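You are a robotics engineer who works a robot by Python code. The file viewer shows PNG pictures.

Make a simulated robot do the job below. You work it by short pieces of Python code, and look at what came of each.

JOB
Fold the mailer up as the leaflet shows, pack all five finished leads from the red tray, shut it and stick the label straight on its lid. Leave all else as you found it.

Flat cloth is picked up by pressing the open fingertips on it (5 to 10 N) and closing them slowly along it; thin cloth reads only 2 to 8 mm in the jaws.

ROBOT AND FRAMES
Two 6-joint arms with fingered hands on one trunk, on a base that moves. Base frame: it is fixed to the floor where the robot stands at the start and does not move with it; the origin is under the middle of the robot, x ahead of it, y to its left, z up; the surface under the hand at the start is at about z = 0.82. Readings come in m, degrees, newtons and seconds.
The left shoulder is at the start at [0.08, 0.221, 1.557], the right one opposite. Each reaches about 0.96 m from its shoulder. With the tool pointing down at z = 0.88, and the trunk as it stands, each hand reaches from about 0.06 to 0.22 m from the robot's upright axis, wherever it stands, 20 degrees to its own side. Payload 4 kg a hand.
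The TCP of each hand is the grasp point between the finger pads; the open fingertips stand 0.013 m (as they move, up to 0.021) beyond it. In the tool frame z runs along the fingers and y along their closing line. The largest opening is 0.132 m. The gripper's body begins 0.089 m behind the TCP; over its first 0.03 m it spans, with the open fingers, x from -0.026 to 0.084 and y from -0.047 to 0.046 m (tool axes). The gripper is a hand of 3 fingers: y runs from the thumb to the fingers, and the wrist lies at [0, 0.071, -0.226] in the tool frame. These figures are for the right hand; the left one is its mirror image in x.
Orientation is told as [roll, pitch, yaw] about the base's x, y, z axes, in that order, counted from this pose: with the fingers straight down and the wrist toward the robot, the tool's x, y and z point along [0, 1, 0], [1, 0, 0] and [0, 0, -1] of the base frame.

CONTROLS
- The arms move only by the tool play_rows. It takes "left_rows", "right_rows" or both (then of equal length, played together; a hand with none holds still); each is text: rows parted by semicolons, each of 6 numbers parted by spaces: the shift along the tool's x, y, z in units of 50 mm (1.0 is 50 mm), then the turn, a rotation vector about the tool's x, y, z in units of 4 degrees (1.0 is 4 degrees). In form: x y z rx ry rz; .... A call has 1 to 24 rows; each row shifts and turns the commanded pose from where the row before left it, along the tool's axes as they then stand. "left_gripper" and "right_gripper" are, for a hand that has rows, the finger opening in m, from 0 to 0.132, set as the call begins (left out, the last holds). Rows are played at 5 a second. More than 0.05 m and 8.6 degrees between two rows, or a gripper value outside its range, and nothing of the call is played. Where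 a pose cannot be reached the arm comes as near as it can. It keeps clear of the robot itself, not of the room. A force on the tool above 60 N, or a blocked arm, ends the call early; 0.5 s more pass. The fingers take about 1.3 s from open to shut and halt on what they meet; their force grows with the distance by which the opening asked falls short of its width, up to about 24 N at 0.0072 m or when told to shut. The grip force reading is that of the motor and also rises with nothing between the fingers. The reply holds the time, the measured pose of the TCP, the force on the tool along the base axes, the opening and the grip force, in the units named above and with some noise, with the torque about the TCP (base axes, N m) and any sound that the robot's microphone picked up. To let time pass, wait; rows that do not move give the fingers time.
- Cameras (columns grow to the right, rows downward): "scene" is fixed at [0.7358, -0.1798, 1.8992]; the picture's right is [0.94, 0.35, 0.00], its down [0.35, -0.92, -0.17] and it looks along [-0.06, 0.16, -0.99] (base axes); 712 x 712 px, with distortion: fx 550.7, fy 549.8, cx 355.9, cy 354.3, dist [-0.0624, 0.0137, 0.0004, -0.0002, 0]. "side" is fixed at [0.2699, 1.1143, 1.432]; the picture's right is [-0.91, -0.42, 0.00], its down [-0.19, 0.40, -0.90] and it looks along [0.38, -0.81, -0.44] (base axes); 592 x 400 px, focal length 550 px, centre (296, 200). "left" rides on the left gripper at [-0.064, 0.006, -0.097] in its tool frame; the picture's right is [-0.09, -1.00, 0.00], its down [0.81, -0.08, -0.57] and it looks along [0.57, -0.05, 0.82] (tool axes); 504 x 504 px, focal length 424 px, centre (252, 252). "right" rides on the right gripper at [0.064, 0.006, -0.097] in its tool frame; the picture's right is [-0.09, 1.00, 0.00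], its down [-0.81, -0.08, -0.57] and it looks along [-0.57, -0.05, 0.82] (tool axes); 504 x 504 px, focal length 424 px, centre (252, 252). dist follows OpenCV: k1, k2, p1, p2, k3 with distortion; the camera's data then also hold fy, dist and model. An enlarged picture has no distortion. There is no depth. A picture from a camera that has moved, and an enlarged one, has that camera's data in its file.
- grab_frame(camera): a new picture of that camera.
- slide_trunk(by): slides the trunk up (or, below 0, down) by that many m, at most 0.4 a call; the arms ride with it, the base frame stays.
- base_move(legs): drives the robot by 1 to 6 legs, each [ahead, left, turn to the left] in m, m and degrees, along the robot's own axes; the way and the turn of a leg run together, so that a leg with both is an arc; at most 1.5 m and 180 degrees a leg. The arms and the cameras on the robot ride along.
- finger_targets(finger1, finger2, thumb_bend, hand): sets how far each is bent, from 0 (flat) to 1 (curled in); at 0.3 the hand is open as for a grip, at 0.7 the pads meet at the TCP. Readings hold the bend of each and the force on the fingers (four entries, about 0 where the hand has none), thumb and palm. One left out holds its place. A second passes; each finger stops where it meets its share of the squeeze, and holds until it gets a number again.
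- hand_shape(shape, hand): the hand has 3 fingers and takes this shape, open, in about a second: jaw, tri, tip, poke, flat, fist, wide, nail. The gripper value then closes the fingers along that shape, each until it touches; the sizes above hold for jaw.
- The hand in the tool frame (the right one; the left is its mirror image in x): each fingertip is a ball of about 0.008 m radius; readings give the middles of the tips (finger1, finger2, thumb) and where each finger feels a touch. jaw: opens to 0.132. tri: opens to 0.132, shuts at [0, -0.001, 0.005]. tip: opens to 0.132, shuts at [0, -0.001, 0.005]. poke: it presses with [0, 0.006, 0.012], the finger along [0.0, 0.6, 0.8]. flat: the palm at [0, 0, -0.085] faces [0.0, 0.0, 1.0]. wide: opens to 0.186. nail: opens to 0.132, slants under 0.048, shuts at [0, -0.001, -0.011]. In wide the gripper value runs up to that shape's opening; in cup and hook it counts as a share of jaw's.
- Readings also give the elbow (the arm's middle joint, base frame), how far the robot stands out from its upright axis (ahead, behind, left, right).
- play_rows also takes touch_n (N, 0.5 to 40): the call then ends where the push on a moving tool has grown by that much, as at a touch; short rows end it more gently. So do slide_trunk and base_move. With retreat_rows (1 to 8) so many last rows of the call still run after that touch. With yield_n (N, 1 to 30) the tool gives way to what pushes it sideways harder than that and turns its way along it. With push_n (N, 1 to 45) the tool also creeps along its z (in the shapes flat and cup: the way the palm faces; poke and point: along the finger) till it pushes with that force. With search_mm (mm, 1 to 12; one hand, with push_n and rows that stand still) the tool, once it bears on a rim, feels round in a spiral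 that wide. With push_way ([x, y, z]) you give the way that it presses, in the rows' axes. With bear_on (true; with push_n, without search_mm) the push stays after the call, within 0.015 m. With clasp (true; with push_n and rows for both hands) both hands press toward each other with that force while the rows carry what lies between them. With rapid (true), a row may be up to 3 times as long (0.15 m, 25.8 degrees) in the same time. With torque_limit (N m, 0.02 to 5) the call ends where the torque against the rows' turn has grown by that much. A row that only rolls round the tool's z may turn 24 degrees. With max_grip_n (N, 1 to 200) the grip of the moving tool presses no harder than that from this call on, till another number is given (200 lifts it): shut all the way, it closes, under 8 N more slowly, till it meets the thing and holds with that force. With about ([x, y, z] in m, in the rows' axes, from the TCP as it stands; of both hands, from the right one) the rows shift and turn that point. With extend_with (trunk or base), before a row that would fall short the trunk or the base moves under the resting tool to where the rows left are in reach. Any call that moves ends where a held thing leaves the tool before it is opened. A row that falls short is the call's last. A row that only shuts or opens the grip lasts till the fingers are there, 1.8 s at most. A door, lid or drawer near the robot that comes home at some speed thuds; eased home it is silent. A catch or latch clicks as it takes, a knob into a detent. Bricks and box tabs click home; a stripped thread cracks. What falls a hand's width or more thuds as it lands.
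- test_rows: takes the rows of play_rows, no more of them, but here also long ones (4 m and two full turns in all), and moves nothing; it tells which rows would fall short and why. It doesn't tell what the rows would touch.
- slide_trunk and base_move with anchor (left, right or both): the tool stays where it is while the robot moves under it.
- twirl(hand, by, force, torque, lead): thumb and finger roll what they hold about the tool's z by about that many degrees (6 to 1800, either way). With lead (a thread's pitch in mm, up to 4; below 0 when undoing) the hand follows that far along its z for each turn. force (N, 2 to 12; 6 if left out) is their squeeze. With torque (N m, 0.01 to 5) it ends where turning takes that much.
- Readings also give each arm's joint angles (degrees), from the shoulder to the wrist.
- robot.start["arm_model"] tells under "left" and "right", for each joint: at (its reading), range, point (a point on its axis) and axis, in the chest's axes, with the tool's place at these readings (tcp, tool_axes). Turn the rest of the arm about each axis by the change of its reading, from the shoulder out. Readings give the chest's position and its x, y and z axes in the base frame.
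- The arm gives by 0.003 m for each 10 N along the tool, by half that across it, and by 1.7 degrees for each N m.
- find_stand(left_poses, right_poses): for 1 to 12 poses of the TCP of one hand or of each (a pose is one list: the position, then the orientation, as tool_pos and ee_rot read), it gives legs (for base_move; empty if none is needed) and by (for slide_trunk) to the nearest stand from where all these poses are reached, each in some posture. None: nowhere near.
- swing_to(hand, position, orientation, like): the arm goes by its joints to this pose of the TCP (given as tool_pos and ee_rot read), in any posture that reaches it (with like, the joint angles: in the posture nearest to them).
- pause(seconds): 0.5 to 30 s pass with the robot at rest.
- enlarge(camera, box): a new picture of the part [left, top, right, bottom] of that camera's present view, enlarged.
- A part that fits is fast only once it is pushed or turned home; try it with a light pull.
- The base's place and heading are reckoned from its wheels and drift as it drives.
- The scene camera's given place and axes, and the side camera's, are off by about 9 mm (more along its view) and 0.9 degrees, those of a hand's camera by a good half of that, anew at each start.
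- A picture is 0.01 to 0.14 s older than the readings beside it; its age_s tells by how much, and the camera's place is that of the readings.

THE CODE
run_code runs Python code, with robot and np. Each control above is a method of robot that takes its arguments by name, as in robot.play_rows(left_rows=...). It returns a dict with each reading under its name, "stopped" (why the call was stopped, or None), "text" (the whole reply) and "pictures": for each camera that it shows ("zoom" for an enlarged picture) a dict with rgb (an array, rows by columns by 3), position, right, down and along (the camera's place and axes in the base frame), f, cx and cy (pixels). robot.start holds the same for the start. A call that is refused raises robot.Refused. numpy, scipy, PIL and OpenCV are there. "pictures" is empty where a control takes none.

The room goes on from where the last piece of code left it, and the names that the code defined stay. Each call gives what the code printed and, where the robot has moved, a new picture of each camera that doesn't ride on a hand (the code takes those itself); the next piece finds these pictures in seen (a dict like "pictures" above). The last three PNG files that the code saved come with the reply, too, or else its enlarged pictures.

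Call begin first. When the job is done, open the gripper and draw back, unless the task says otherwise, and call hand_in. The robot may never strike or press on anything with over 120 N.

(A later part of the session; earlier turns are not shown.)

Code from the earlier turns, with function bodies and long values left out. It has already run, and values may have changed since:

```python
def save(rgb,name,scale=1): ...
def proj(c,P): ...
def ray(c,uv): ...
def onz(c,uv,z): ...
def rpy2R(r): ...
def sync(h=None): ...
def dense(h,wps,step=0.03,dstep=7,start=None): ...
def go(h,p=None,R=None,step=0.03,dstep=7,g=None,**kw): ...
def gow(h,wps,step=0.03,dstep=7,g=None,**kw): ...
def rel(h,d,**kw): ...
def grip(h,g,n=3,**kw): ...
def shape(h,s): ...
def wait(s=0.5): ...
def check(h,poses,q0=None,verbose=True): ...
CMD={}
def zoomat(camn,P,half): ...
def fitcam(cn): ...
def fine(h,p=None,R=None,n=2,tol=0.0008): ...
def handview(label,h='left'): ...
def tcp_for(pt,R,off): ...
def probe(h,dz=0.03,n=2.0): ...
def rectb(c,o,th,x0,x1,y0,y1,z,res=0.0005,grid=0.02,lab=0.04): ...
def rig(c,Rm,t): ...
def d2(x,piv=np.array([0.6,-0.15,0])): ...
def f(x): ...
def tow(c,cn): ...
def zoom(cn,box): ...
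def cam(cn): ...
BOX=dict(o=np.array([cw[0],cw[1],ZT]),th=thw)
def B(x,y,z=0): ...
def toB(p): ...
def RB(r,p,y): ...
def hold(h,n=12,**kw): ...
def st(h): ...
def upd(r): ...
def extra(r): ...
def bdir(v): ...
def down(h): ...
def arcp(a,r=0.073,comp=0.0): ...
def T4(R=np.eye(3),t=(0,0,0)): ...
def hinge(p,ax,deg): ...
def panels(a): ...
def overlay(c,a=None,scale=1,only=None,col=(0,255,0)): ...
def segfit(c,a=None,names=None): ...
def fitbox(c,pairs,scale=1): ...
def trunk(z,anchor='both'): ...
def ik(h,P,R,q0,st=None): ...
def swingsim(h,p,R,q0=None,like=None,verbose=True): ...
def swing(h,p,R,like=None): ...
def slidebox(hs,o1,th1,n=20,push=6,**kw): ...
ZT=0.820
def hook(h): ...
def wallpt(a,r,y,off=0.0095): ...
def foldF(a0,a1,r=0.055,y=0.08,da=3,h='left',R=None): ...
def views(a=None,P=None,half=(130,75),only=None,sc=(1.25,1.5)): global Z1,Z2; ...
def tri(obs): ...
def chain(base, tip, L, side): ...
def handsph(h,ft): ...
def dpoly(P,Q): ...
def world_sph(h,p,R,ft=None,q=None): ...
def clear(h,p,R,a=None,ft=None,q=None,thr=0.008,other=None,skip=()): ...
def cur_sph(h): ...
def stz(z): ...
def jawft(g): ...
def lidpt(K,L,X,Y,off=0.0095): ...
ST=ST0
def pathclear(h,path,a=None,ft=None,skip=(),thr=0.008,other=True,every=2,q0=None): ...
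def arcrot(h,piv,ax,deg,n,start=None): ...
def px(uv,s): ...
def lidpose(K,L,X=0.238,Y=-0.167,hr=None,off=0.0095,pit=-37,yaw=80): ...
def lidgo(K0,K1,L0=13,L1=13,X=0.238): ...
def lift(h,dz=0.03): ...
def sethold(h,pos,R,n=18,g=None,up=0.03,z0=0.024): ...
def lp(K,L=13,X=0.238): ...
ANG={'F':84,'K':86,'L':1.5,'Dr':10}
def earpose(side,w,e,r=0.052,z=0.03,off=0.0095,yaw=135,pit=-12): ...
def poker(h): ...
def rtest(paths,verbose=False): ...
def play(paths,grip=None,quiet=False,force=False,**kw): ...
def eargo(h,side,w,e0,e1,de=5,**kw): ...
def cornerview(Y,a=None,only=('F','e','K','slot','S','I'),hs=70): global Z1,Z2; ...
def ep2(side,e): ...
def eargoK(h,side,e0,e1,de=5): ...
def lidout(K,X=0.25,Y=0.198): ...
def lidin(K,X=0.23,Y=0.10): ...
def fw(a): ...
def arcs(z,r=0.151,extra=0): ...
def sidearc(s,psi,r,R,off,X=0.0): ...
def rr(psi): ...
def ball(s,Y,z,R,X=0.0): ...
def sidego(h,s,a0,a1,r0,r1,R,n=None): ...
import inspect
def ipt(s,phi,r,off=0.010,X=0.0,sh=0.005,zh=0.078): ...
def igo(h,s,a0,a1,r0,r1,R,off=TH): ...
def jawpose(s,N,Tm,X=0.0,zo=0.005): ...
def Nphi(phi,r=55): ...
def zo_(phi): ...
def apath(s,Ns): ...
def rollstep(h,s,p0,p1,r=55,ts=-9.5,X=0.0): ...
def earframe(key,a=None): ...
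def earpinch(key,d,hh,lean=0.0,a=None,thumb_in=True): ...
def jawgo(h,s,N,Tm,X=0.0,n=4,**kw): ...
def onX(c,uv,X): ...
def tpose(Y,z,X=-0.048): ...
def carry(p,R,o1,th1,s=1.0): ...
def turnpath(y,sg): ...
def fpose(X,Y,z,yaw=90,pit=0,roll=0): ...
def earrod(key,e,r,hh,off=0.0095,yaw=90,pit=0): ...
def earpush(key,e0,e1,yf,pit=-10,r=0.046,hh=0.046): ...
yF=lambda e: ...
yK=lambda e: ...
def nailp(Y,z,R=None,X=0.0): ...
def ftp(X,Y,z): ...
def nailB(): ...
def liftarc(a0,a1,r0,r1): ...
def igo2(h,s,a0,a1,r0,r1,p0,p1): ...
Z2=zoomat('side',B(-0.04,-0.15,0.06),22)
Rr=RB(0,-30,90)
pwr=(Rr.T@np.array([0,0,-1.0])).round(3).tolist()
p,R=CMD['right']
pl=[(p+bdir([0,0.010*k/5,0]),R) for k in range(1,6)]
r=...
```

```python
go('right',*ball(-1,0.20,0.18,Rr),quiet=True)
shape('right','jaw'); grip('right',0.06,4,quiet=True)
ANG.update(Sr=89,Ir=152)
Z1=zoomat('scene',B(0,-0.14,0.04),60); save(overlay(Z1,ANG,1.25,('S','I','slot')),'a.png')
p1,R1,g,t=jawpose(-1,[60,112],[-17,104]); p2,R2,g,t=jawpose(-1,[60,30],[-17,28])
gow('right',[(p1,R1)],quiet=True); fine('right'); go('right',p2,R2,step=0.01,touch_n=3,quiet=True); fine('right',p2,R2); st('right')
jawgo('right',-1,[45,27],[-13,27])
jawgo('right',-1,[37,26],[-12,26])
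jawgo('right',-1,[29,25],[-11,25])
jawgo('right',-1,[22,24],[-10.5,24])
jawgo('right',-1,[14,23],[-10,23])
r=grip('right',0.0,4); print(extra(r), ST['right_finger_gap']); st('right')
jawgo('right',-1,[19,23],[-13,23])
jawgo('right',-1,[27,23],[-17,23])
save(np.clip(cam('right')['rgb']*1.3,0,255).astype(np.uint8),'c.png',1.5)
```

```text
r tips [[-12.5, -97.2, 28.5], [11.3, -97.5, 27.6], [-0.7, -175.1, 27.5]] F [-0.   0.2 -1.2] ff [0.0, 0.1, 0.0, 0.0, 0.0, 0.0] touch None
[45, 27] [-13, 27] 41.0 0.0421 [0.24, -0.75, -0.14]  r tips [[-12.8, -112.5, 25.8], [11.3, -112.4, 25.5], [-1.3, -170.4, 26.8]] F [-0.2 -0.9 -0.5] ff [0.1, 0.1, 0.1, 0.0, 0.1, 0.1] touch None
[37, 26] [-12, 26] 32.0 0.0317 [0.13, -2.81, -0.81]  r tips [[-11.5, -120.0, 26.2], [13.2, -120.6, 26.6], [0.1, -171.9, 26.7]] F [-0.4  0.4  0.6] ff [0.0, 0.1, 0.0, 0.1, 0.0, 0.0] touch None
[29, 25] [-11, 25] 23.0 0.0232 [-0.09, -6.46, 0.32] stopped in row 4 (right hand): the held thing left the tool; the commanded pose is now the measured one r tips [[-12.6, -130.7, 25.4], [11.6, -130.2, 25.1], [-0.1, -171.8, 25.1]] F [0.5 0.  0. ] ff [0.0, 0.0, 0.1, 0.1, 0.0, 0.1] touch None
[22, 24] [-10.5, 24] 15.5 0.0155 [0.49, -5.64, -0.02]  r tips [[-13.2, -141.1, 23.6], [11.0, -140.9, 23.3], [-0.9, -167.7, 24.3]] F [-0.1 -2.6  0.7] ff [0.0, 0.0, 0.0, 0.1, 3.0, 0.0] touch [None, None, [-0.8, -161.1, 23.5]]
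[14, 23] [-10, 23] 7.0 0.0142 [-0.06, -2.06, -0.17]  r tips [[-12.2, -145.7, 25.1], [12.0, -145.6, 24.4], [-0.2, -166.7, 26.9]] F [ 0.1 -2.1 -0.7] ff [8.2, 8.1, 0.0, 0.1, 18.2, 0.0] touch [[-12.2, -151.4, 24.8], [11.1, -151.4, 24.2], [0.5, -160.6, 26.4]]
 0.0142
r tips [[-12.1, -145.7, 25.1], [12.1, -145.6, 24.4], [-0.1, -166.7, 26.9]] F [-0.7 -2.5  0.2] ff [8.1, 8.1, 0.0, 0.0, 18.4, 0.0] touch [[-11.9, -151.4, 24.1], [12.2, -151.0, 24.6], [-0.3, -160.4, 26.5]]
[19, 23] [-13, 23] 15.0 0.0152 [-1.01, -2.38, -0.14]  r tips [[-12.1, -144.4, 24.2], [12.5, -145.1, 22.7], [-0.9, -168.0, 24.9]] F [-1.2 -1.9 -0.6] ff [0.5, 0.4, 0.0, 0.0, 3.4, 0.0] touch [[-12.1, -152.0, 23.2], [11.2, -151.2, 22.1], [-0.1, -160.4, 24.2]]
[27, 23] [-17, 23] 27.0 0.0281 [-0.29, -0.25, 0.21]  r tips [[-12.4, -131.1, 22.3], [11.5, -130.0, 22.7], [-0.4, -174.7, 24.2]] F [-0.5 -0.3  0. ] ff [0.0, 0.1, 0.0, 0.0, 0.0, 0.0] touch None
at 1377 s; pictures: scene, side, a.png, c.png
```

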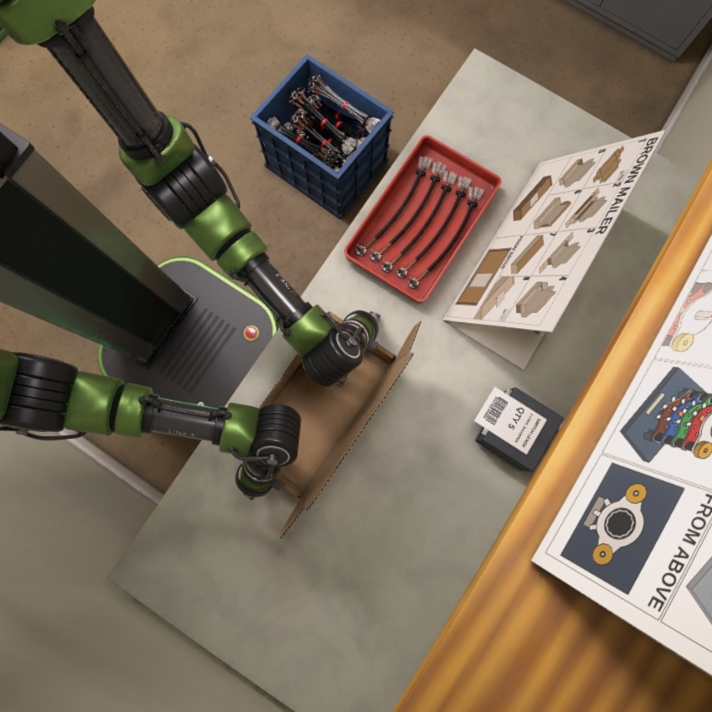

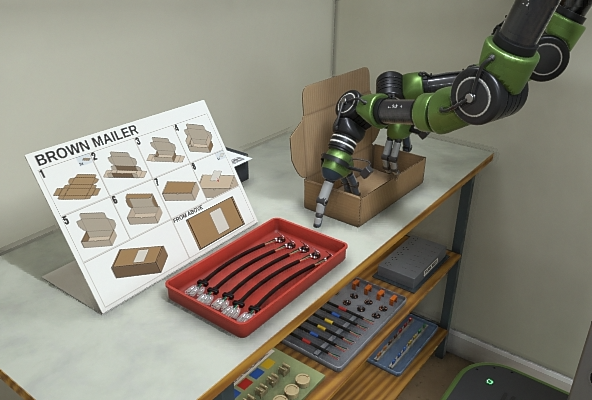

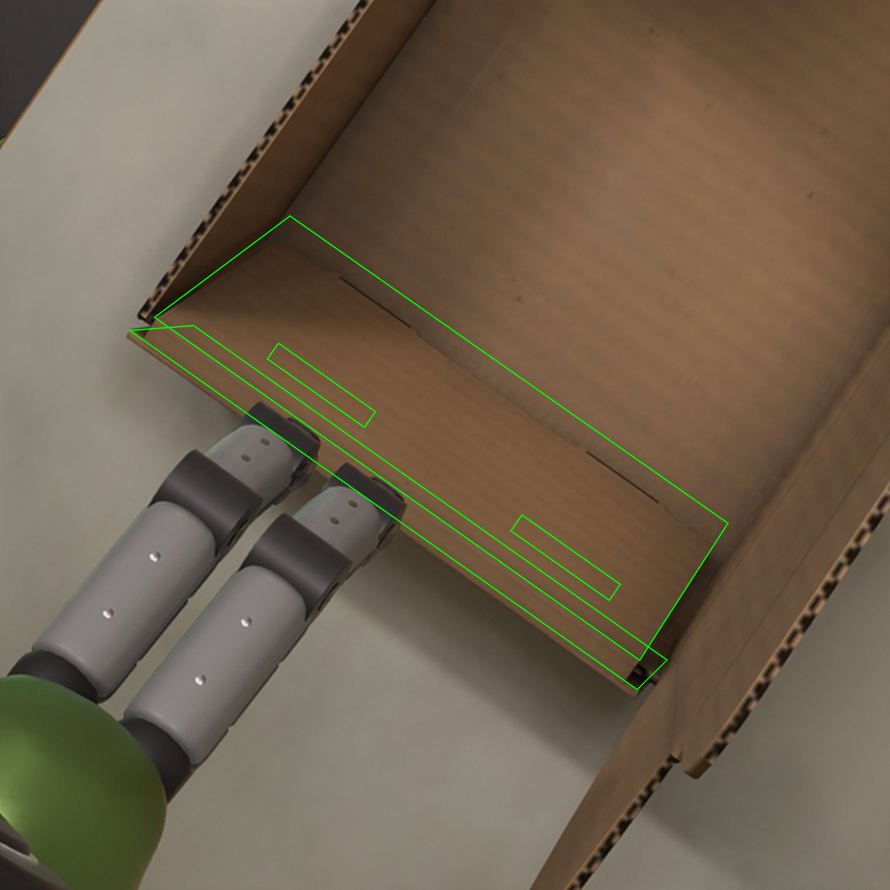

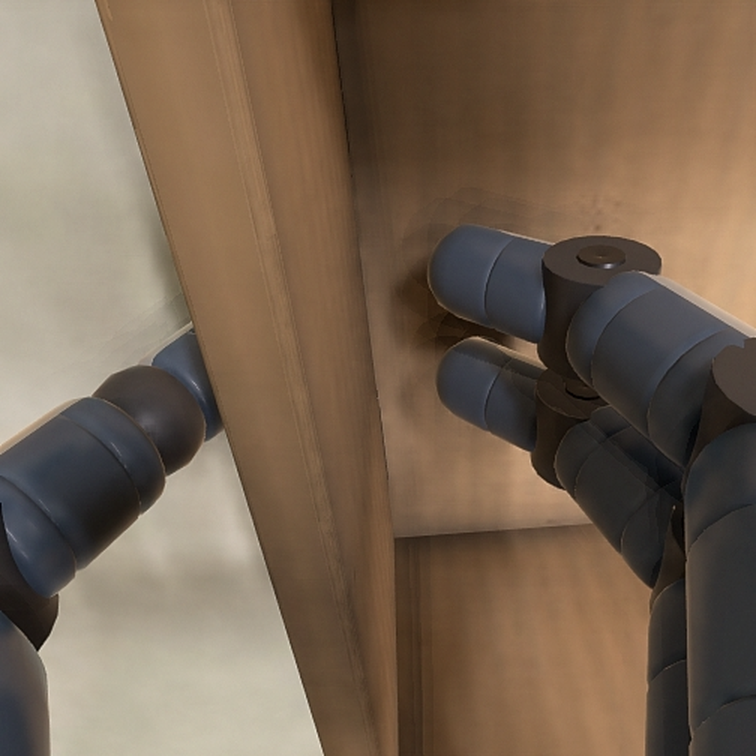

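```python
ANG.update(Sr=90,Ir=180)
jawgo('right',-1,[36,30],[-22,30])
rel('right',[0,0,0.08],step=0.015,quiet=True)
Rr=RB(0,-31,90); pwr=(Rr.T@np.array([0,0,-1.0])).round(3).tolist()
go('right',*ball(-1,0.20,0.18,Rr),quiet=True)
shape('right','nail'); grip('right',0.003,8,quiet=True); wait(0.5); print(ST['right_fingertips'])
go('right',*ball(-1,0.111,0.098,Rr),quiet=True); fine('right')
r=rel('right',[0,0,-0.018],step=0.002,touch_n=2.5,quiet=True); sync('right'); st('right')
for n in (15,26,36):
    r=play({'right':[CMD['right']]*7},push_n=n,push_way=pwr,quiet=True); print(n,extra(r),ST['right_mean force']); st('right'); sync('right')
lift('right',0.03); go('right',*ball(-1,0.22,0.18,Rr),quiet=True); wait(0.5)
Z1=zoomat('scene',B(0,-0.14,0.04),60); save(Z1['rgb'],'a.png',1.25)
Z2=zoomat('side',B(-0.02,-0.15,0.04),25); save(Z2['rgb'],'b.png',1.5)
```

```text
[36, 30] [-22, 30] 41.0 0.0417 [0.25, -0.06, -0.33]  r tips [[-12.0, -121.6, 29.2], [12.1, -121.4, 29.4], [0.3, -179.2, 29.9]] F [ 0.6 -0.2 -0.1] ff [0.1, 0.0, 0.0, 0.0, 0.0, 0.0] touch None
[[0.0119, 0.0092, -0.0109], [-0.0119, 0.0088, -0.0112], [0.0001, -0.0101, -0.012]]
r tips [[-12.1, -94.6, 92.7], [11.7, -95.1, 92.7], [-0.3, -112.7, 83.0]] F [ 0.6 -0.1  0.9] ff [0.0, 0.1, 0.1, 0.0, 0.6, 0.0] touch [None, None, [0.1, -153.7, 78.4]]
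15 heard: click, click [-1.68, 0.57, 12.59]
r tips [[-11.6, -95.4, 90.2], [12.2, -96.0, 90.3], [0.2, -113.7, 80.9]] F [-1.8  1.2 15.6] ff [0.1, 0.0, 0.0, 0.0, 15.2, 0.0] touch [None, None, [0.6, -154.7, 76.7]]
26  [-3.57, 3.25, 23.03]
r tips [[-10.8, -93.6, 87.0], [13.0, -94.2, 87.3], [1.7, -111.6, 79.2]] F [-4.2  4.7 27.1] ff [0.0, 0.0, 0.1, 0.1, 26.9, 0.0] touch [None, None, [0.4, -152.0, 75.7]]
36  [-5.92, 4.48, 34.15]
r tips [[-10.4, -93.9, 85.9], [13.4, -94.7, 86.3], [1.3, -111.4, 77.1]] F [-5.5  4.  35. ] ff [0.1, 0.1, 0.0, 0.1, 34.9, 0.0] touch [None, None, [1.3, -154.1, 75.1]]
at 1406 s; pictures: scene, side, a.png, b.png
```

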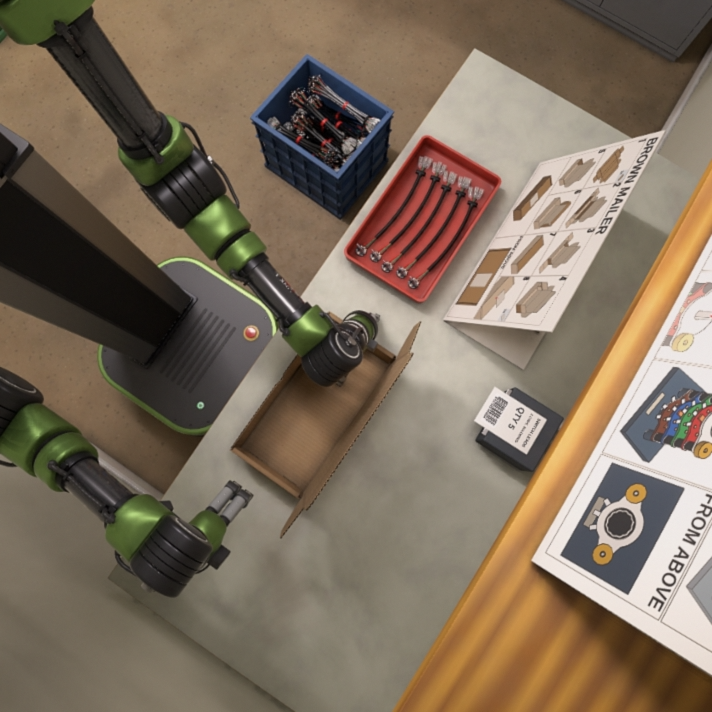

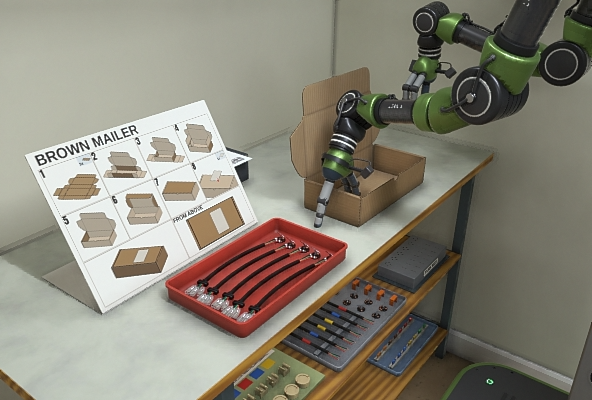

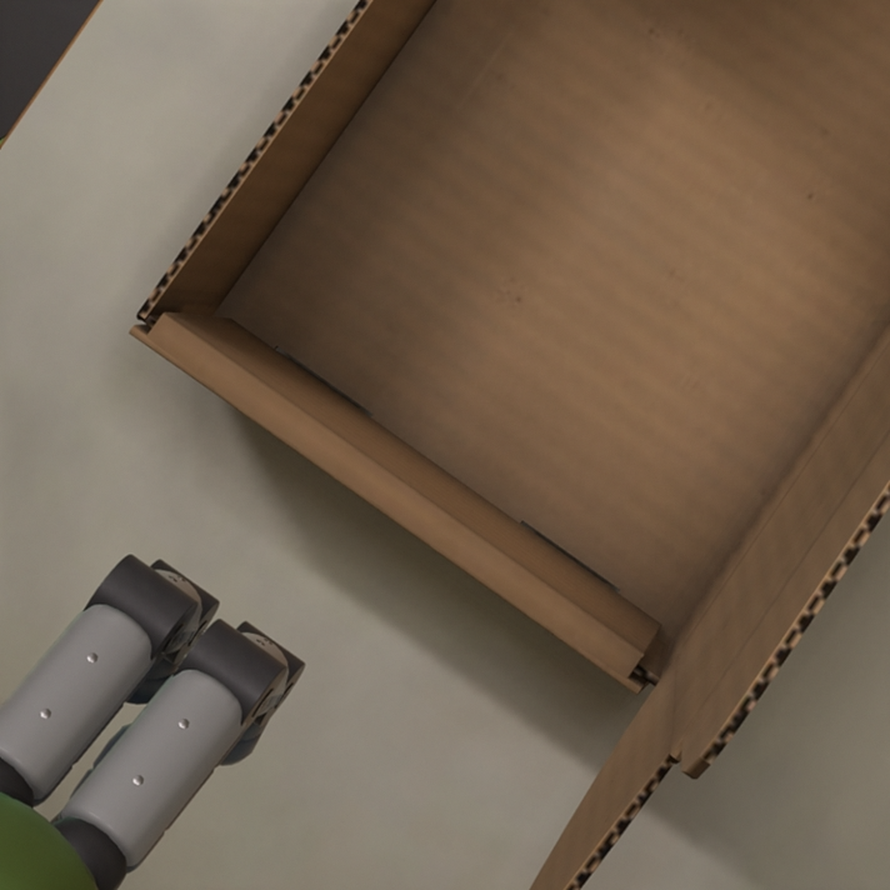

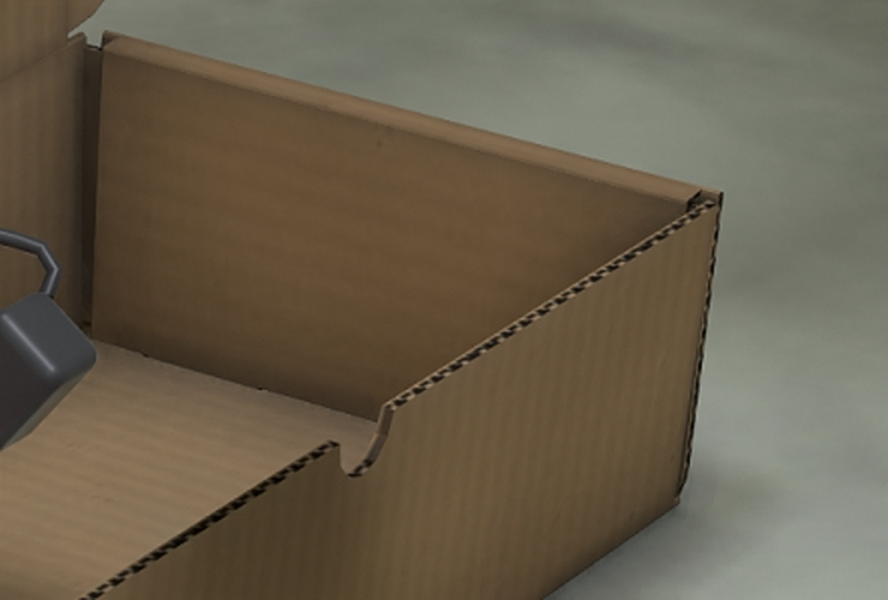

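```python
lift('left',0.02); rel('left',[0,0,0.085],step=0.02,quiet=True); wait(0.5)
ZL=zoomat('scene',[0.465,0.49,0.83],90); save(ZL['rgb'],'a.png',1.35)
ZS=zoomat('side',[0.465,0.47,0.83],62); save(ZS['rgb'],'b.png',1.6)
z=zoom('side',[10,95,330,311]); save(z['rgb'],'c.png',2)
```

```text
at 1411 s; pictures: scene, side, a.png, b.png, c.png
```

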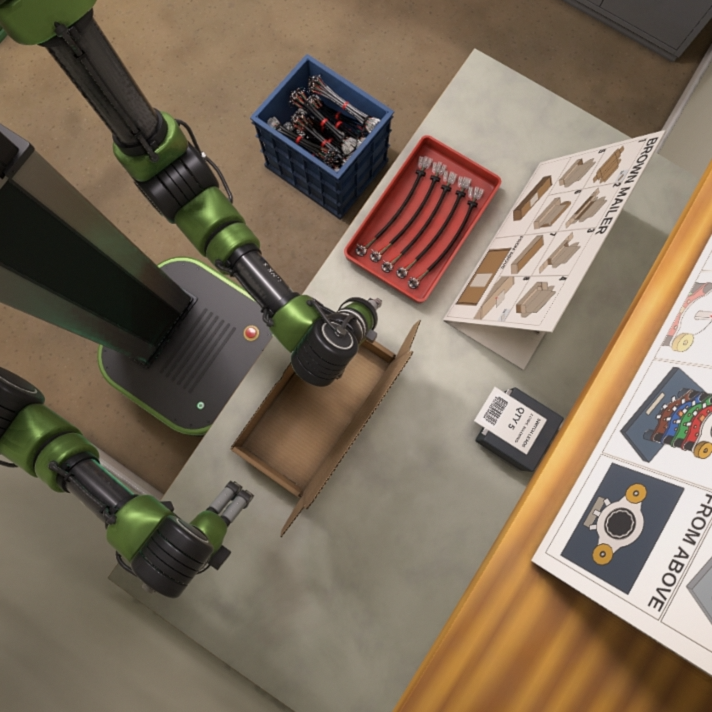

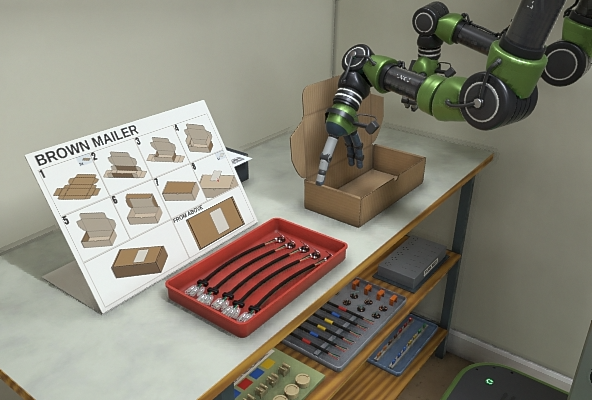

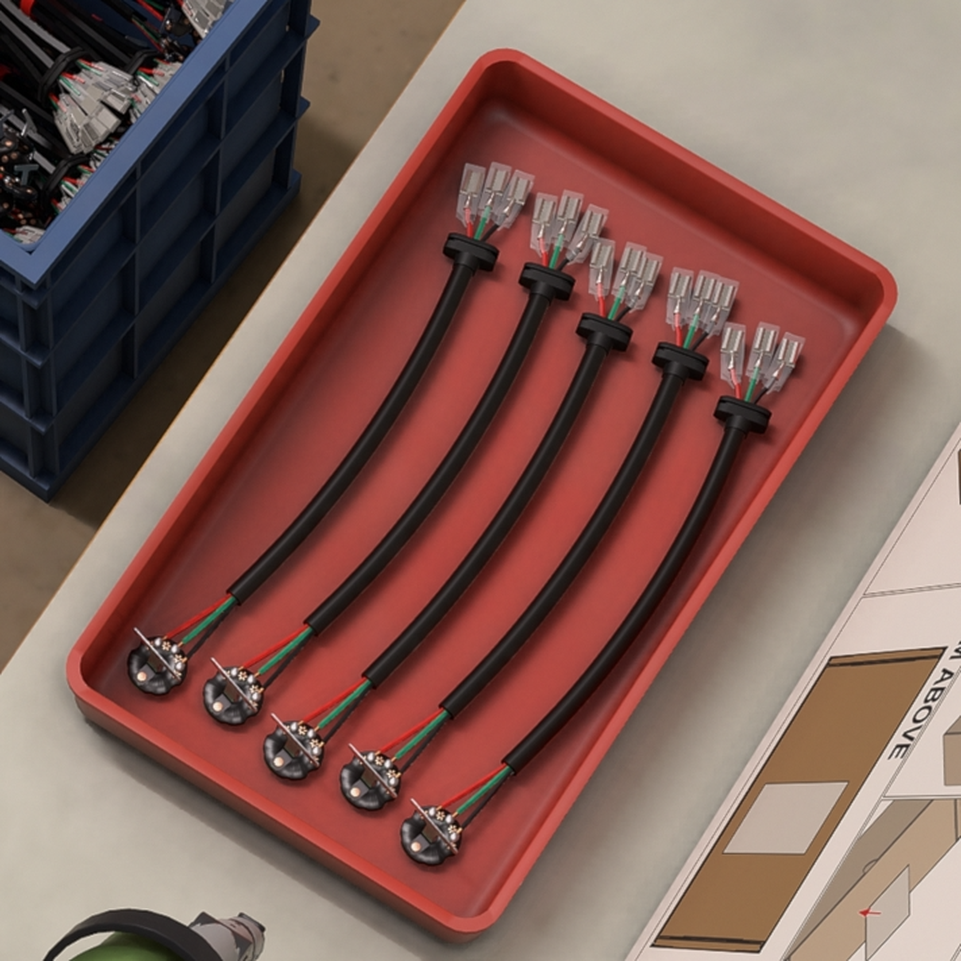

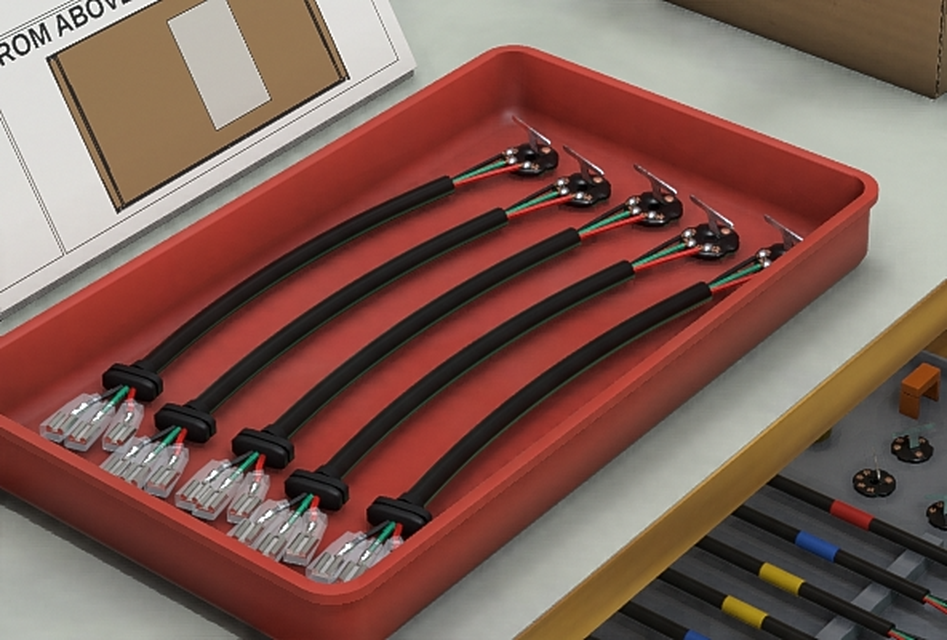

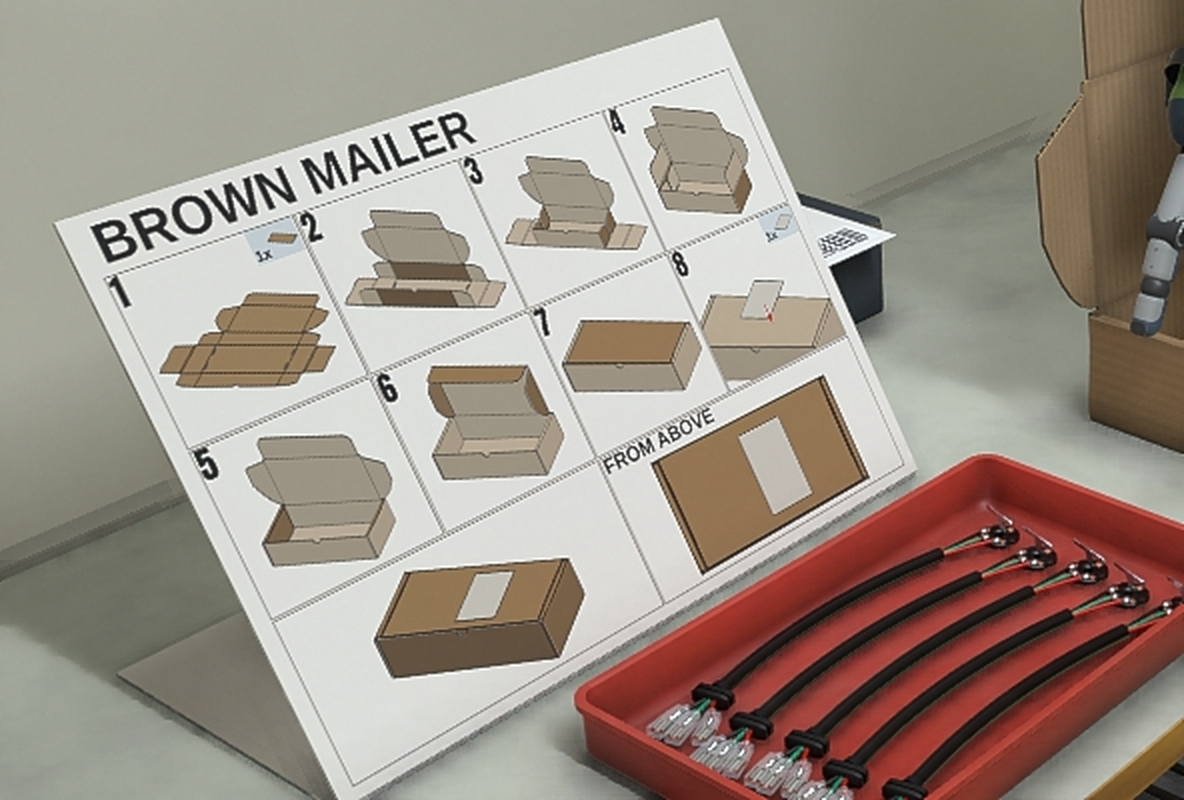

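```python
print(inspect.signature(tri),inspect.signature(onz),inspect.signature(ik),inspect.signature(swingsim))
gs=[(472,252),(548,282),(604,332),(681,361),(742,414)]; es=[(234,596),(310,628),(370,680),(447,712),(511,766)]
gd=[(398,513),(317,488),(262,446),(186,421),(133,381)]; ed=[(707,290),(632,267),(577,235),(505,215),(452,183)]
hs_=[(157,665),(233,695),(293,750),(370,780),(431,835)]; cs=[(498,166),(574,193),(636,244),(714,274),(768,325)]
def tri2(c1,u1,c2,u2):
    A=np.zeros((3,3)); b=np.zeros(3); rs=[]
    for c,u in ((c1,u1),(c2,u2)):
        d=np.array(ray(c,u)).reshape(-1)[-3:]; d/=np.linalg.norm(d); M=np.eye(3)-np.outer(d,d); A+=M; b+=M@c['position']; rs.append((M,c['position']))
    x=np.linalg.solve(A,b); return x,sum(np.linalg.norm(M@(x-o)) for M,o in rs)
for i in range(5):
    g,e1=tri2(ZL,np.array(gs[i])/1.35,ZS,np.array(gd[i])/1.6); e,e2=tri2(ZL,np.array(es[i])/1.35,ZS,np.array(ed[i])/1.6)
    print(i,g.round(4),round(e1*1000,1),e.round(4),round(e2*1000,1),np.array(onz(ZL,np.array(hs_[i])/1.35,0.833)).round(4),np.array(onz(ZL,np.array(cs[i])/1.35,0.83)).round(4))
print([ (j['range']) for j in robot.start['arm_model']['left']['joints']] if 'joints' in robot.start['arm_model']['left'] else robot.start['arm_model']['left'].keys())
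print(ST['left_joint angles'],ST['chest position'])
```

```text
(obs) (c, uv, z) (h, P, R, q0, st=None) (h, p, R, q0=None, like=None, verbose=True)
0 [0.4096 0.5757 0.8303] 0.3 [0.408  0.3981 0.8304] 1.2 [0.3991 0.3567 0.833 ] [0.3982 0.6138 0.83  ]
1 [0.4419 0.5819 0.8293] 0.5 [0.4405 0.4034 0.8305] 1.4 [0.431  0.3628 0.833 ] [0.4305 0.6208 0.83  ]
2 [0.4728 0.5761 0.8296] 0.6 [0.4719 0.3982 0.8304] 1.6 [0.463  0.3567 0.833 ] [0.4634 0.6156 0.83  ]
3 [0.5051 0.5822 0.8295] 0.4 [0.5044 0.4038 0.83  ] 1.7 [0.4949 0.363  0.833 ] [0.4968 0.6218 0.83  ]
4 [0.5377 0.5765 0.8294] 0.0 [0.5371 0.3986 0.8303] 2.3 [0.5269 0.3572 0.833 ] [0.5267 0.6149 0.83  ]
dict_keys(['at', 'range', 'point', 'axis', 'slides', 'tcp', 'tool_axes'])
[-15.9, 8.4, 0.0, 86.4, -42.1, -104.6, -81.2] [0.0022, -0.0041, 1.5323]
at 1411 s; pictures: none, as the robot has not moved
```

```python
print(robot.start['arm_model']['left']['range'])
def sleeves(c,y,z=0.830,x0=0.385,x1=0.565):
    xs=np.arange(x0,x1,0.0003); uv=proj(c,np.array([[x,y,z] for x in xs])); im=c['rgb'].astype(float)
    from scipy.ndimage import map_coordinates
    Rr_=map_coordinates(im[...,0],[uv[:,1],uv[:,0]],order=1); dk=Rr_<48
    out=[]; i=0
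    while i<len(xs):
        if dk[i]:
            j=i
            while j<len(xs) and dk[j]: j+=1
            if j-i>10: out.append((round((xs[i]+xs[j-1])/2,4),round(xs[j-1]-xs[i],4)))
            i=j
        else: i+=1
    return out
for y in (0.45,0.475,0.487,0.50,0.53): print(y,sleeves(ZL,y))
qn=np.array(ST['left_joint angles'])
for nm,P in (('L1',[0.42,0.487,0.84]),('L1up',[0.42,0.487,0.95]),('L5',[0.55,0.487,0.84]),('L5up',[0.55,0.487,0.95]),('boxF',[0.47,0.04,0.84]),('boxB',[0.53,0.04,0.84]),('boxup',[0.50,0.04,0.95])):
    for yaw,q7 in ((180,-160),(180,160),(0,0)):
        q0=qn.copy(); q0[6]=q7; q0[4]=-20 if yaw==0 else 0
        q,e=ik('left',np.array(P),rpy2R([0,0,yaw]),q0); print(nm,yaw,q7,np.round(q),round(e,1))
```

```text
[[-107.0, 107.0], [-66.0, 124.0], [0.0, 0.0], [2.0, 147.0], [-164.0, 164.0], [-115.0, 115.0], [-172.0, 172.0]]
0.45 [(np.float64(0.418), np.float64(0.0042)), (np.float64(0.4504), np.float64(0.0042)), (np.float64(0.4813), np.float64(0.0042)), (np.float64(0.5131), np.float64(0.0042)), (np.float64(0.5473), np.float64(0.0042))]
0.475 [(np.float64(0.4195), np.float64(0.0042)), (np.float64(0.4522), np.float64(0.0042)), (np.float64(0.4825), np.float64(0.0042)), (np.float64(0.5151), np.float64(0.0045)), (np.float64(0.549), np.float64(0.0045))]
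0.487 [(np.float64(0.4195), np.float64(0.0042)), (np.float64(0.4527), np.float64(0.0045)), (np.float64(0.4828), np.float64(0.0042)), (np.float64(0.5155), np.float64(0.0042)), (np.float64(0.5491), np.float64(0.0042))]
0.5 [(np.float64(0.4194), np.float64(0.0045)), (np.float64(0.4525), np.float64(0.0042)), (np.float64(0.4827), np.float64(0.0039)), (np.float64(0.5155), np.float64(0.0042)), (np.float64(0.5491), np.float64(0.0042))]
0.53 [(np.float64(0.4174), np.float64(0.0042)), (np.float64(0.451), np.float64(0.0042)), (np.float64(0.4807), np.float64(0.0042)), (np.float64(0.5139), np.float64(0.0039)), (np.float64(0.547), np.float64(0.0042))]
L1 180 -160 [  24.   -5.    0.   79.  -26.  -28. -172.] 110.8
L1 180 160 [ 45.   2.   0.  79.  34. -55. 122.] 0.0
L1 0 0 [  33.   22.    0.   52.  -22. -107.  -33.] 0.0
L1up 180 -160 [  23.   -9.    0.  102.  -22.  -46. -172.] 127.0
L1up 180 160 [ 45.   0.   0.  99.  29. -71. 133.] 0.0
L1up 0 0 [  34.   13.    0.   81.  -25. -115.  -44.] 45.7
L5 180 -160 [  21.   18.    0.   51.  -22.  -27. -172.] 91.5
L5 180 160 [ 34.  20.   0.  55.  31. -44. 130.] 0.0
L5 0 0 [ 27.  46.   0.  12. -17. -88. -21.] 30.1
L5up 180 -160 [  21.   11.    0.   81.  -17.  -48. -172.] 108.8
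L5up 180 160 [ 34.  16.   0.  79.  24. -62. 141.] 0.0
L5up 0 0 [  26.   42.    0.   38.  -18. -115.  -29.] 0.0
boxF 180 -160 [ -29.   -0.    0.   81.  -25.  -47. -140.] 0.0
boxF 180 160 [-14.  -4.   0.  81.  18. -35. 172.] 76.5
boxF 0 0 [ -21.   23.    0.   50.   14. -111.   22.] 0.0
boxB 180 -160 [ -25.    8.    0.   71.  -23.  -44. -144.] 0.0
boxB 180 160 [-14.   6.   0.  71.  17. -34. 172.] 70.8
boxB 0 0 [-19.  44.   0.  12.  12. -94.  16.] 1.8
boxup 180 -160 [ -27.    2.    0.   97.  -19.  -64. -150.] 0.0
boxup 180 160 [-13.  -2.   0.  99.  14. -53. 172.] 85.8
boxup 0 0 [ -21.   19.    0.   70.   16. -115.   27.] 57.4
at 1411 s; pictures: none, as the robot has not moved
```

```python
B0=dict(o=BOX['o'].copy(),th=BOX['th'])
ANG.update(L=-9,K=89.5,F=90,Dr=3,Dl=10,eFr=90,eKr=90)
for (x,y,th) in ((0.53,0.05,-35),(0.52,0.08,-30),(0.52,0.09,-35),(0.53,0.06,-42)):
    BOX['o']=np.array([x,y,ZT]); BOX['th']=th
    out=[]
    for X,pit,z in ((0.04,25,0.025),(0.0,0,0.025),(-0.025,-8,0.025),(0.0,0,0.125),(0.02,20,0.125)):
        q0=np.array([0,0,0,80,10,-50,150.]); q,e=ik('left',B(X,0,z),RB(0,pit,180),q0); out.append((int(q[4]),int(q[5]),int(q[6]),round(e)))
    print(x,y,th,out)
BOX['o']=np.array([0.52,0.09,ZT]); BOX['th']=-35
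for X,pit in ((0.045,30),(0.04,25),(0.035,20),(0.025,10),(0.02,0),(-0.02,0),(-0.028,-10)):
    R=RB(0,pit,180); p=tcp_for(B(X,0,0.022),R,[0,0,0.005]); q,e=ik('left',p,R,np.array([0,0,0,80,10,-50,150.]))
    print(X,pit,R[:,2].round(2),clear('left',p,R,ANG,jawft(0.02),q,0.012))
BOX.update(B0)
```

```text
0.53 0.05 -35 [(64, -19, 108, 0), (16, -42, 154, 0), (11, -51, 158, 0), (12, -59, 160, 0), (28, -37, 146, 0)]
0.52 0.08 -30 [(60, -17, 113, 0), (14, -42, 158, 0), (9, -51, 161, 0), (11, -59, 162, 0), (25, -36, 150, 0)]
0.52 0.09 -35 [(67, -24, 103, 0), (20, -45, 148, 0), (14, -53, 152, 0), (16, -61, 154, 0), (34, -40, 138, 0)]
0.53 0.06 -42 [(70, -28, 98, 0), (23, -45, 142, 0), (16, -53, 147, 0), (18, -62, 149, 0), (39, -43, 133, 0)]
0.045 30 [ 0.41 -0.29 -0.87] {'f0mid/base': 6, 'f0dist/base': 4, 'f0TIP/base': 1, 'f1mid/base': 6, 'f1dist/base': 4, 'f1TIP/base': 1, 'thprox/K': 8, 'thdist/K': 6, 'thTIP/K': 6, 'thprox/L': 6, 'thdist/L': 6, 'f0mid/table': 10, 'f0dist/table': 8, 'f0TIP/table': 5, 'f1mid/table': 10, 'f1dist/table': 8, 'f1TIP/table': 5}
0.04 25 [ 0.35 -0.24 -0.91] {'f0mid/base': 10, 'f0dist/base': 6, 'f0TIP/base': 2, 'f1mid/base': 10, 'f1dist/base': 6, 'f1TIP/base': 2, 'thprox/K': 7, 'thdist/K': 7, 'thTIP/K': 10, 'thprox/L': 6, 'thdist/L': 7, 'f0dist/table': 10, 'f0TIP/table': 6, 'f1dist/table': 10, 'f1TIP/table': 6}
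0.035 20 [ 0.28 -0.2  -0.94] {'f0dist/base': 9, 'f0TIP/base': 4, 'f1dist/base': 9, 'f1TIP/base': 4, 'thprox/K': 5, 'thdist/K': 7, 'thprox/L': 5, 'thdist/L': 6, 'f0TIP/table': 8, 'f1TIP/table': 8}
0.025 10 [ 0.14 -0.1  -0.98] {'f0TIP/base': 7, 'f1TIP/base': 7, 'thprox/K': 4, 'thdist/K': 5, 'thprox/L': 4, 'thdist/L': 5, 'f0TIP/table': 11, 'f1TIP/table': 11}
0.02 0 [ 0.  0. -1.] {'f0TIP/base': 10, 'f1TIP/base': 10, 'thTIP/base': 11, 'thprox/K': 0, 'thdist/K': 1, 'thprox/L': 1, 'thdist/L': 2}
-0.02 0 [ 0.  0. -1.] {'f0TIP/base': 10, 'f1TIP/base': 10, 'thTIP/base': 11, 'f0prox/F': 2, 'f0mid/F': 2, 'f1prox/F': 2, 'f1mid/F': 2}
-0.028 -10 [-0.14  0.1  -0.98] {'thTIP/base': 8, 'f0prox/F': 3, 'f0mid/F': 3, 'f0dist/F': 7, 'f1prox/F': 3, 'f1mid/F': 3, 'f1dist/F': 7, 'thTIP/table': 12}
at 1411 s; pictures: none, as the robot has not moved
```

```python
gow('left',[(np.array([0.46,0.27,0.96]),rpy2R([0,-20,-90])),(np.array([0.46,0.33,0.97]),rpy2R([0,-25,-90]))],g=0.03,quiet=True)
shape('right','jaw'); grip('right',0.04,4,quiet=True)
p1,R1,g,t=jawpose(-1,[32,112],[-25,104]); p2,R2,g,t=jawpose(-1,[32,48],[-25,48])
newo=np.array([0.52,0.08,ZT]); newth=-33.0
pl=[carry(p2,R2,newo,newth,s) for s in np.linspace(0,1,21)[1:]]
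check('right',[(p2,R2)]+pl[::4]+[pl[-1],(pl[-1][0]+[0,0,0.06],pl[-1][1])])
```

```text
check right err 50.4 qend [ -29.    6.    0.   87.  -20. -115.  -36.] qmin [ -30.    6.    0.   70.  -36. -115.  -67.] qmax [ -23.   13.    0.   87.  -19. -100.  -31.]
at 1418 s; pictures: scene, side
```

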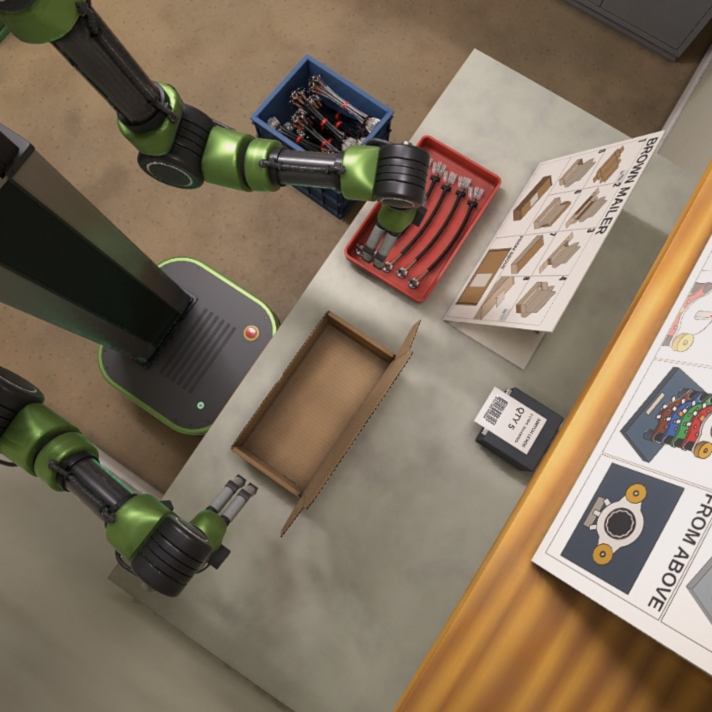

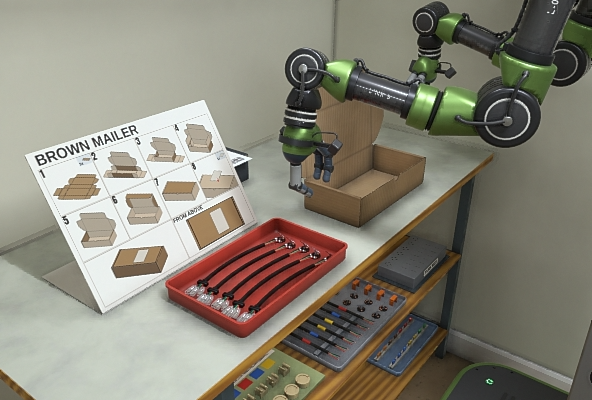

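```python
R2=RB(0,-18,90); p2=tcp_for(B(0,-0.1545,0.050),R2,[0,0,0.005]); p1=p2-R2[:,2]*0.065
pl=[carry(p2,R2,newo,newth,s) for s in np.linspace(0,1,21)[1:]]
e,qs=check('right',[(p1,R2),(p2,R2)]+pl[::4]+[pl[-1],(pl[-1][0]-pl[-1][1][:,2]*0.07,pl[-1][1])])
pathclear('right',dense('right',[(p1,R2),(p2,R2)]),ANG,jawft(0.04))
if e<1:
    gow('right',[(p1,R2)],quiet=True); fine('right'); go('right',p2,R2,step=0.01,touch_n=3,quiet=True); fine('right',p2,R2)
    grip('right',0.0,7,max_grip_n=18,quiet=True); st('right'); print(ST['right_finger_gap'])
    r=play({'right':pl+[pl[-1]]*3}); BOX['o']=newo; BOX['th']=newth; st('right')
    grip('right',0.04,4,quiet=True); sync('right'); p,R=CMD['right']; go('right',p-R[:,2]*0.07,R,step=0.015,quiet=True)
    go('right',np.array([0.42,-0.22,0.96]),rpy2R([0,-25,80]),quiet=True); wait(0.5)
    Z1=zoomat('scene',B(0,0,0.04),125); save(overlay(Z1,ANG,1.25),'a.png')
```

```text
check right err 8.1 qend [ -24.   -2.    0.  101.  -13. -115.  -38.] qmin [ -26.   -2.    0.   79.  -22. -115.  -81.] qmax [-12.   8.   0. 101. -12. -93. -33.]
path right err 0 qmin [ -14.    6.    0.   79.  -22. -105.  -88.] qmax [ -4.   8.   0.  98. -14. -93. -75.] {'f0TIP/Ir': 8, 'f1TIP/Ir': 8}
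at 1418 s; pictures: none, as the robot has not moved
```

```python
gow('right',[(p1,R2)],quiet=True); fine('right'); go('right',p2,R2,step=0.01,touch_n=3,quiet=True); fine('right',p2,R2)
grip('right',0.0,7,max_grip_n=18,quiet=True); st('right'); print(ST['right_finger_gap'])
r=play({'right':pl+[pl[-1]]*3}); BOX['o']=newo; BOX['th']=newth; st('right')
grip('right',0.04,4,quiet=True); sync('right'); p,R=CMD['right']; go('right',p+[0,0,0.06],RB(0,-27,90),step=0.012,quiet=True)
go('right',np.array([0.42,-0.22,0.96]),rpy2R([0,-28,80]),quiet=True); wait(0.5)
Z1=zoomat('scene',B(0,0,0.04),125); save(overlay(Z1,ANG,1.25),'a.png')
```

```text
r tips [[-13.2, -145.6, 53.4], [11.4, -145.1, 53.0], [-0.4, -167.0, 48.1]] F [0.2 0.1 0.5] ff [8.5, 8.7, 0.0, 0.0, 17.3, 0.1] touch [[-12.3, -149.7, 52.3], [11.9, -151.7, 52.2], [-0.6, -160.8, 48.4]]
0.0057
r tips [[-14.5, -144.5, 54.8], [9.6, -143.4, 54.8], [-2.5, -164.6, 49.0]] F [ 0.1  0.9 -0.8] ff [8.8, 9.6, 0.0, 0.0, 18.2, 0.0] touch [[-13.3, -148.9, 54.3], [10.2, -148.7, 54.5], [-1.6, -159.3, 50.2]]
at 1439 s; pictures: scene, side, a.png
```

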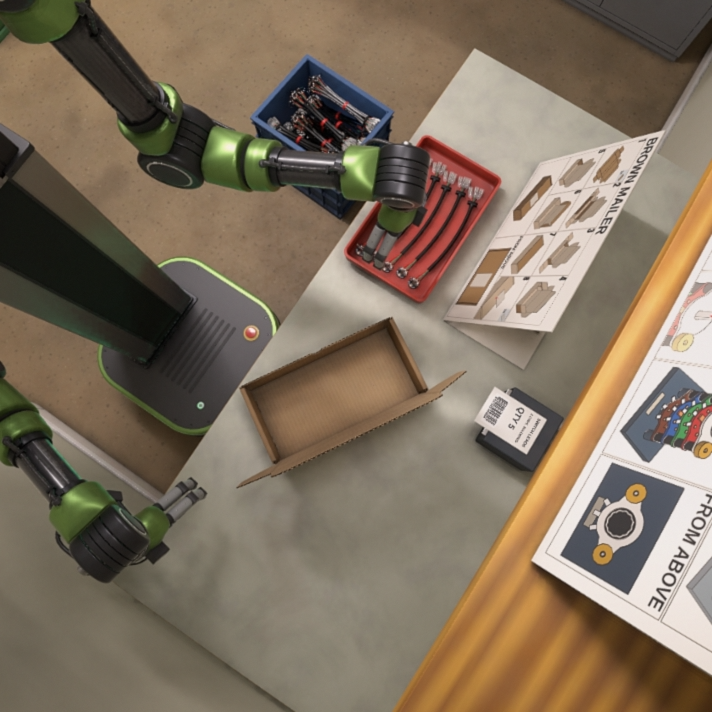

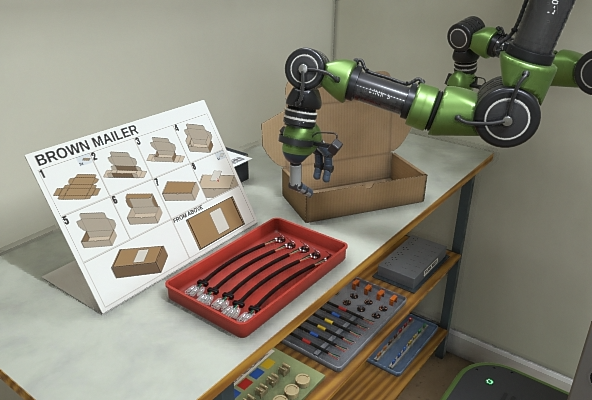

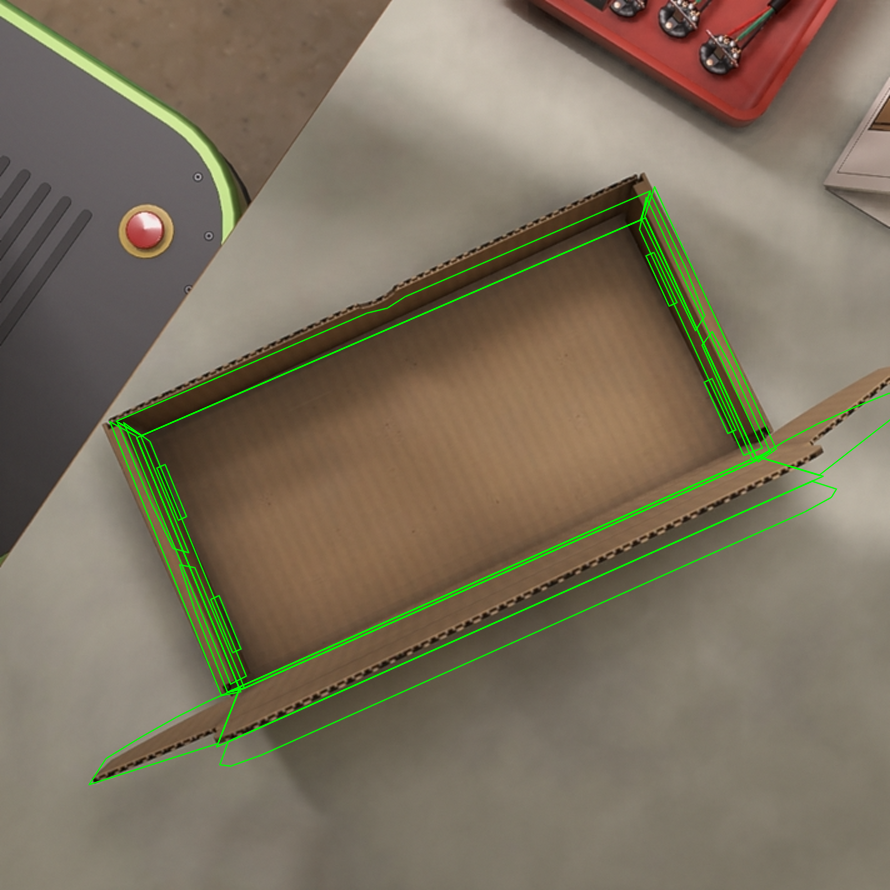

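```python
fitbox(Z1,[((-76.5,158,76),(643,176)),((-76.5,-158,76),(105,425)),((76.5,-158,76),(222,695)),((76.5,158,76),(772,436))],1.25)
ANG.update(T=9,L=-8)
y=0.37
pl=[(np.array([0.49,y,0.97]),rpy2R([0,-42,-55])),(np.array([0.52,y,0.97]),rpy2R([0,-55,0])),(np.array([0.48,y,0.98]),rpy2R([0,-30,60])),(np.array([0.46,0.42,0.97]),rpy2R([0,0,110])),(np.array([0.45,0.46,0.95]),rpy2R([0,0,150])),(np.array([0.4195,0.487,0.92]),rpy2R([0,0,180]))]
d=dense('left',pl); print(len(d)); res=pathclear('left',d,ANG,jawft(0.03))
print(rtest({'left':d[:24]})[:300])
```

```text
box [  0.5166   0.0809 -31.6019] [ 1.1  2.5  0.4  1.2  0.2 -1.5 -1.7 -2. ]
45
path left err 0 qmin [  16.   -7.    0.   91.  -12. -113. -109.] qmax [ 45.  10.   0. 107.  41. -66. 130.] {}
every row is in reach
left fingertips at the last pose, as now bent (base frame): [[0.723, 0.211, 0.987], [0.706, 0.228, 0.986], [0.685, 0.192, 0.963]]
at 1439 s; pictures: scene, side
```

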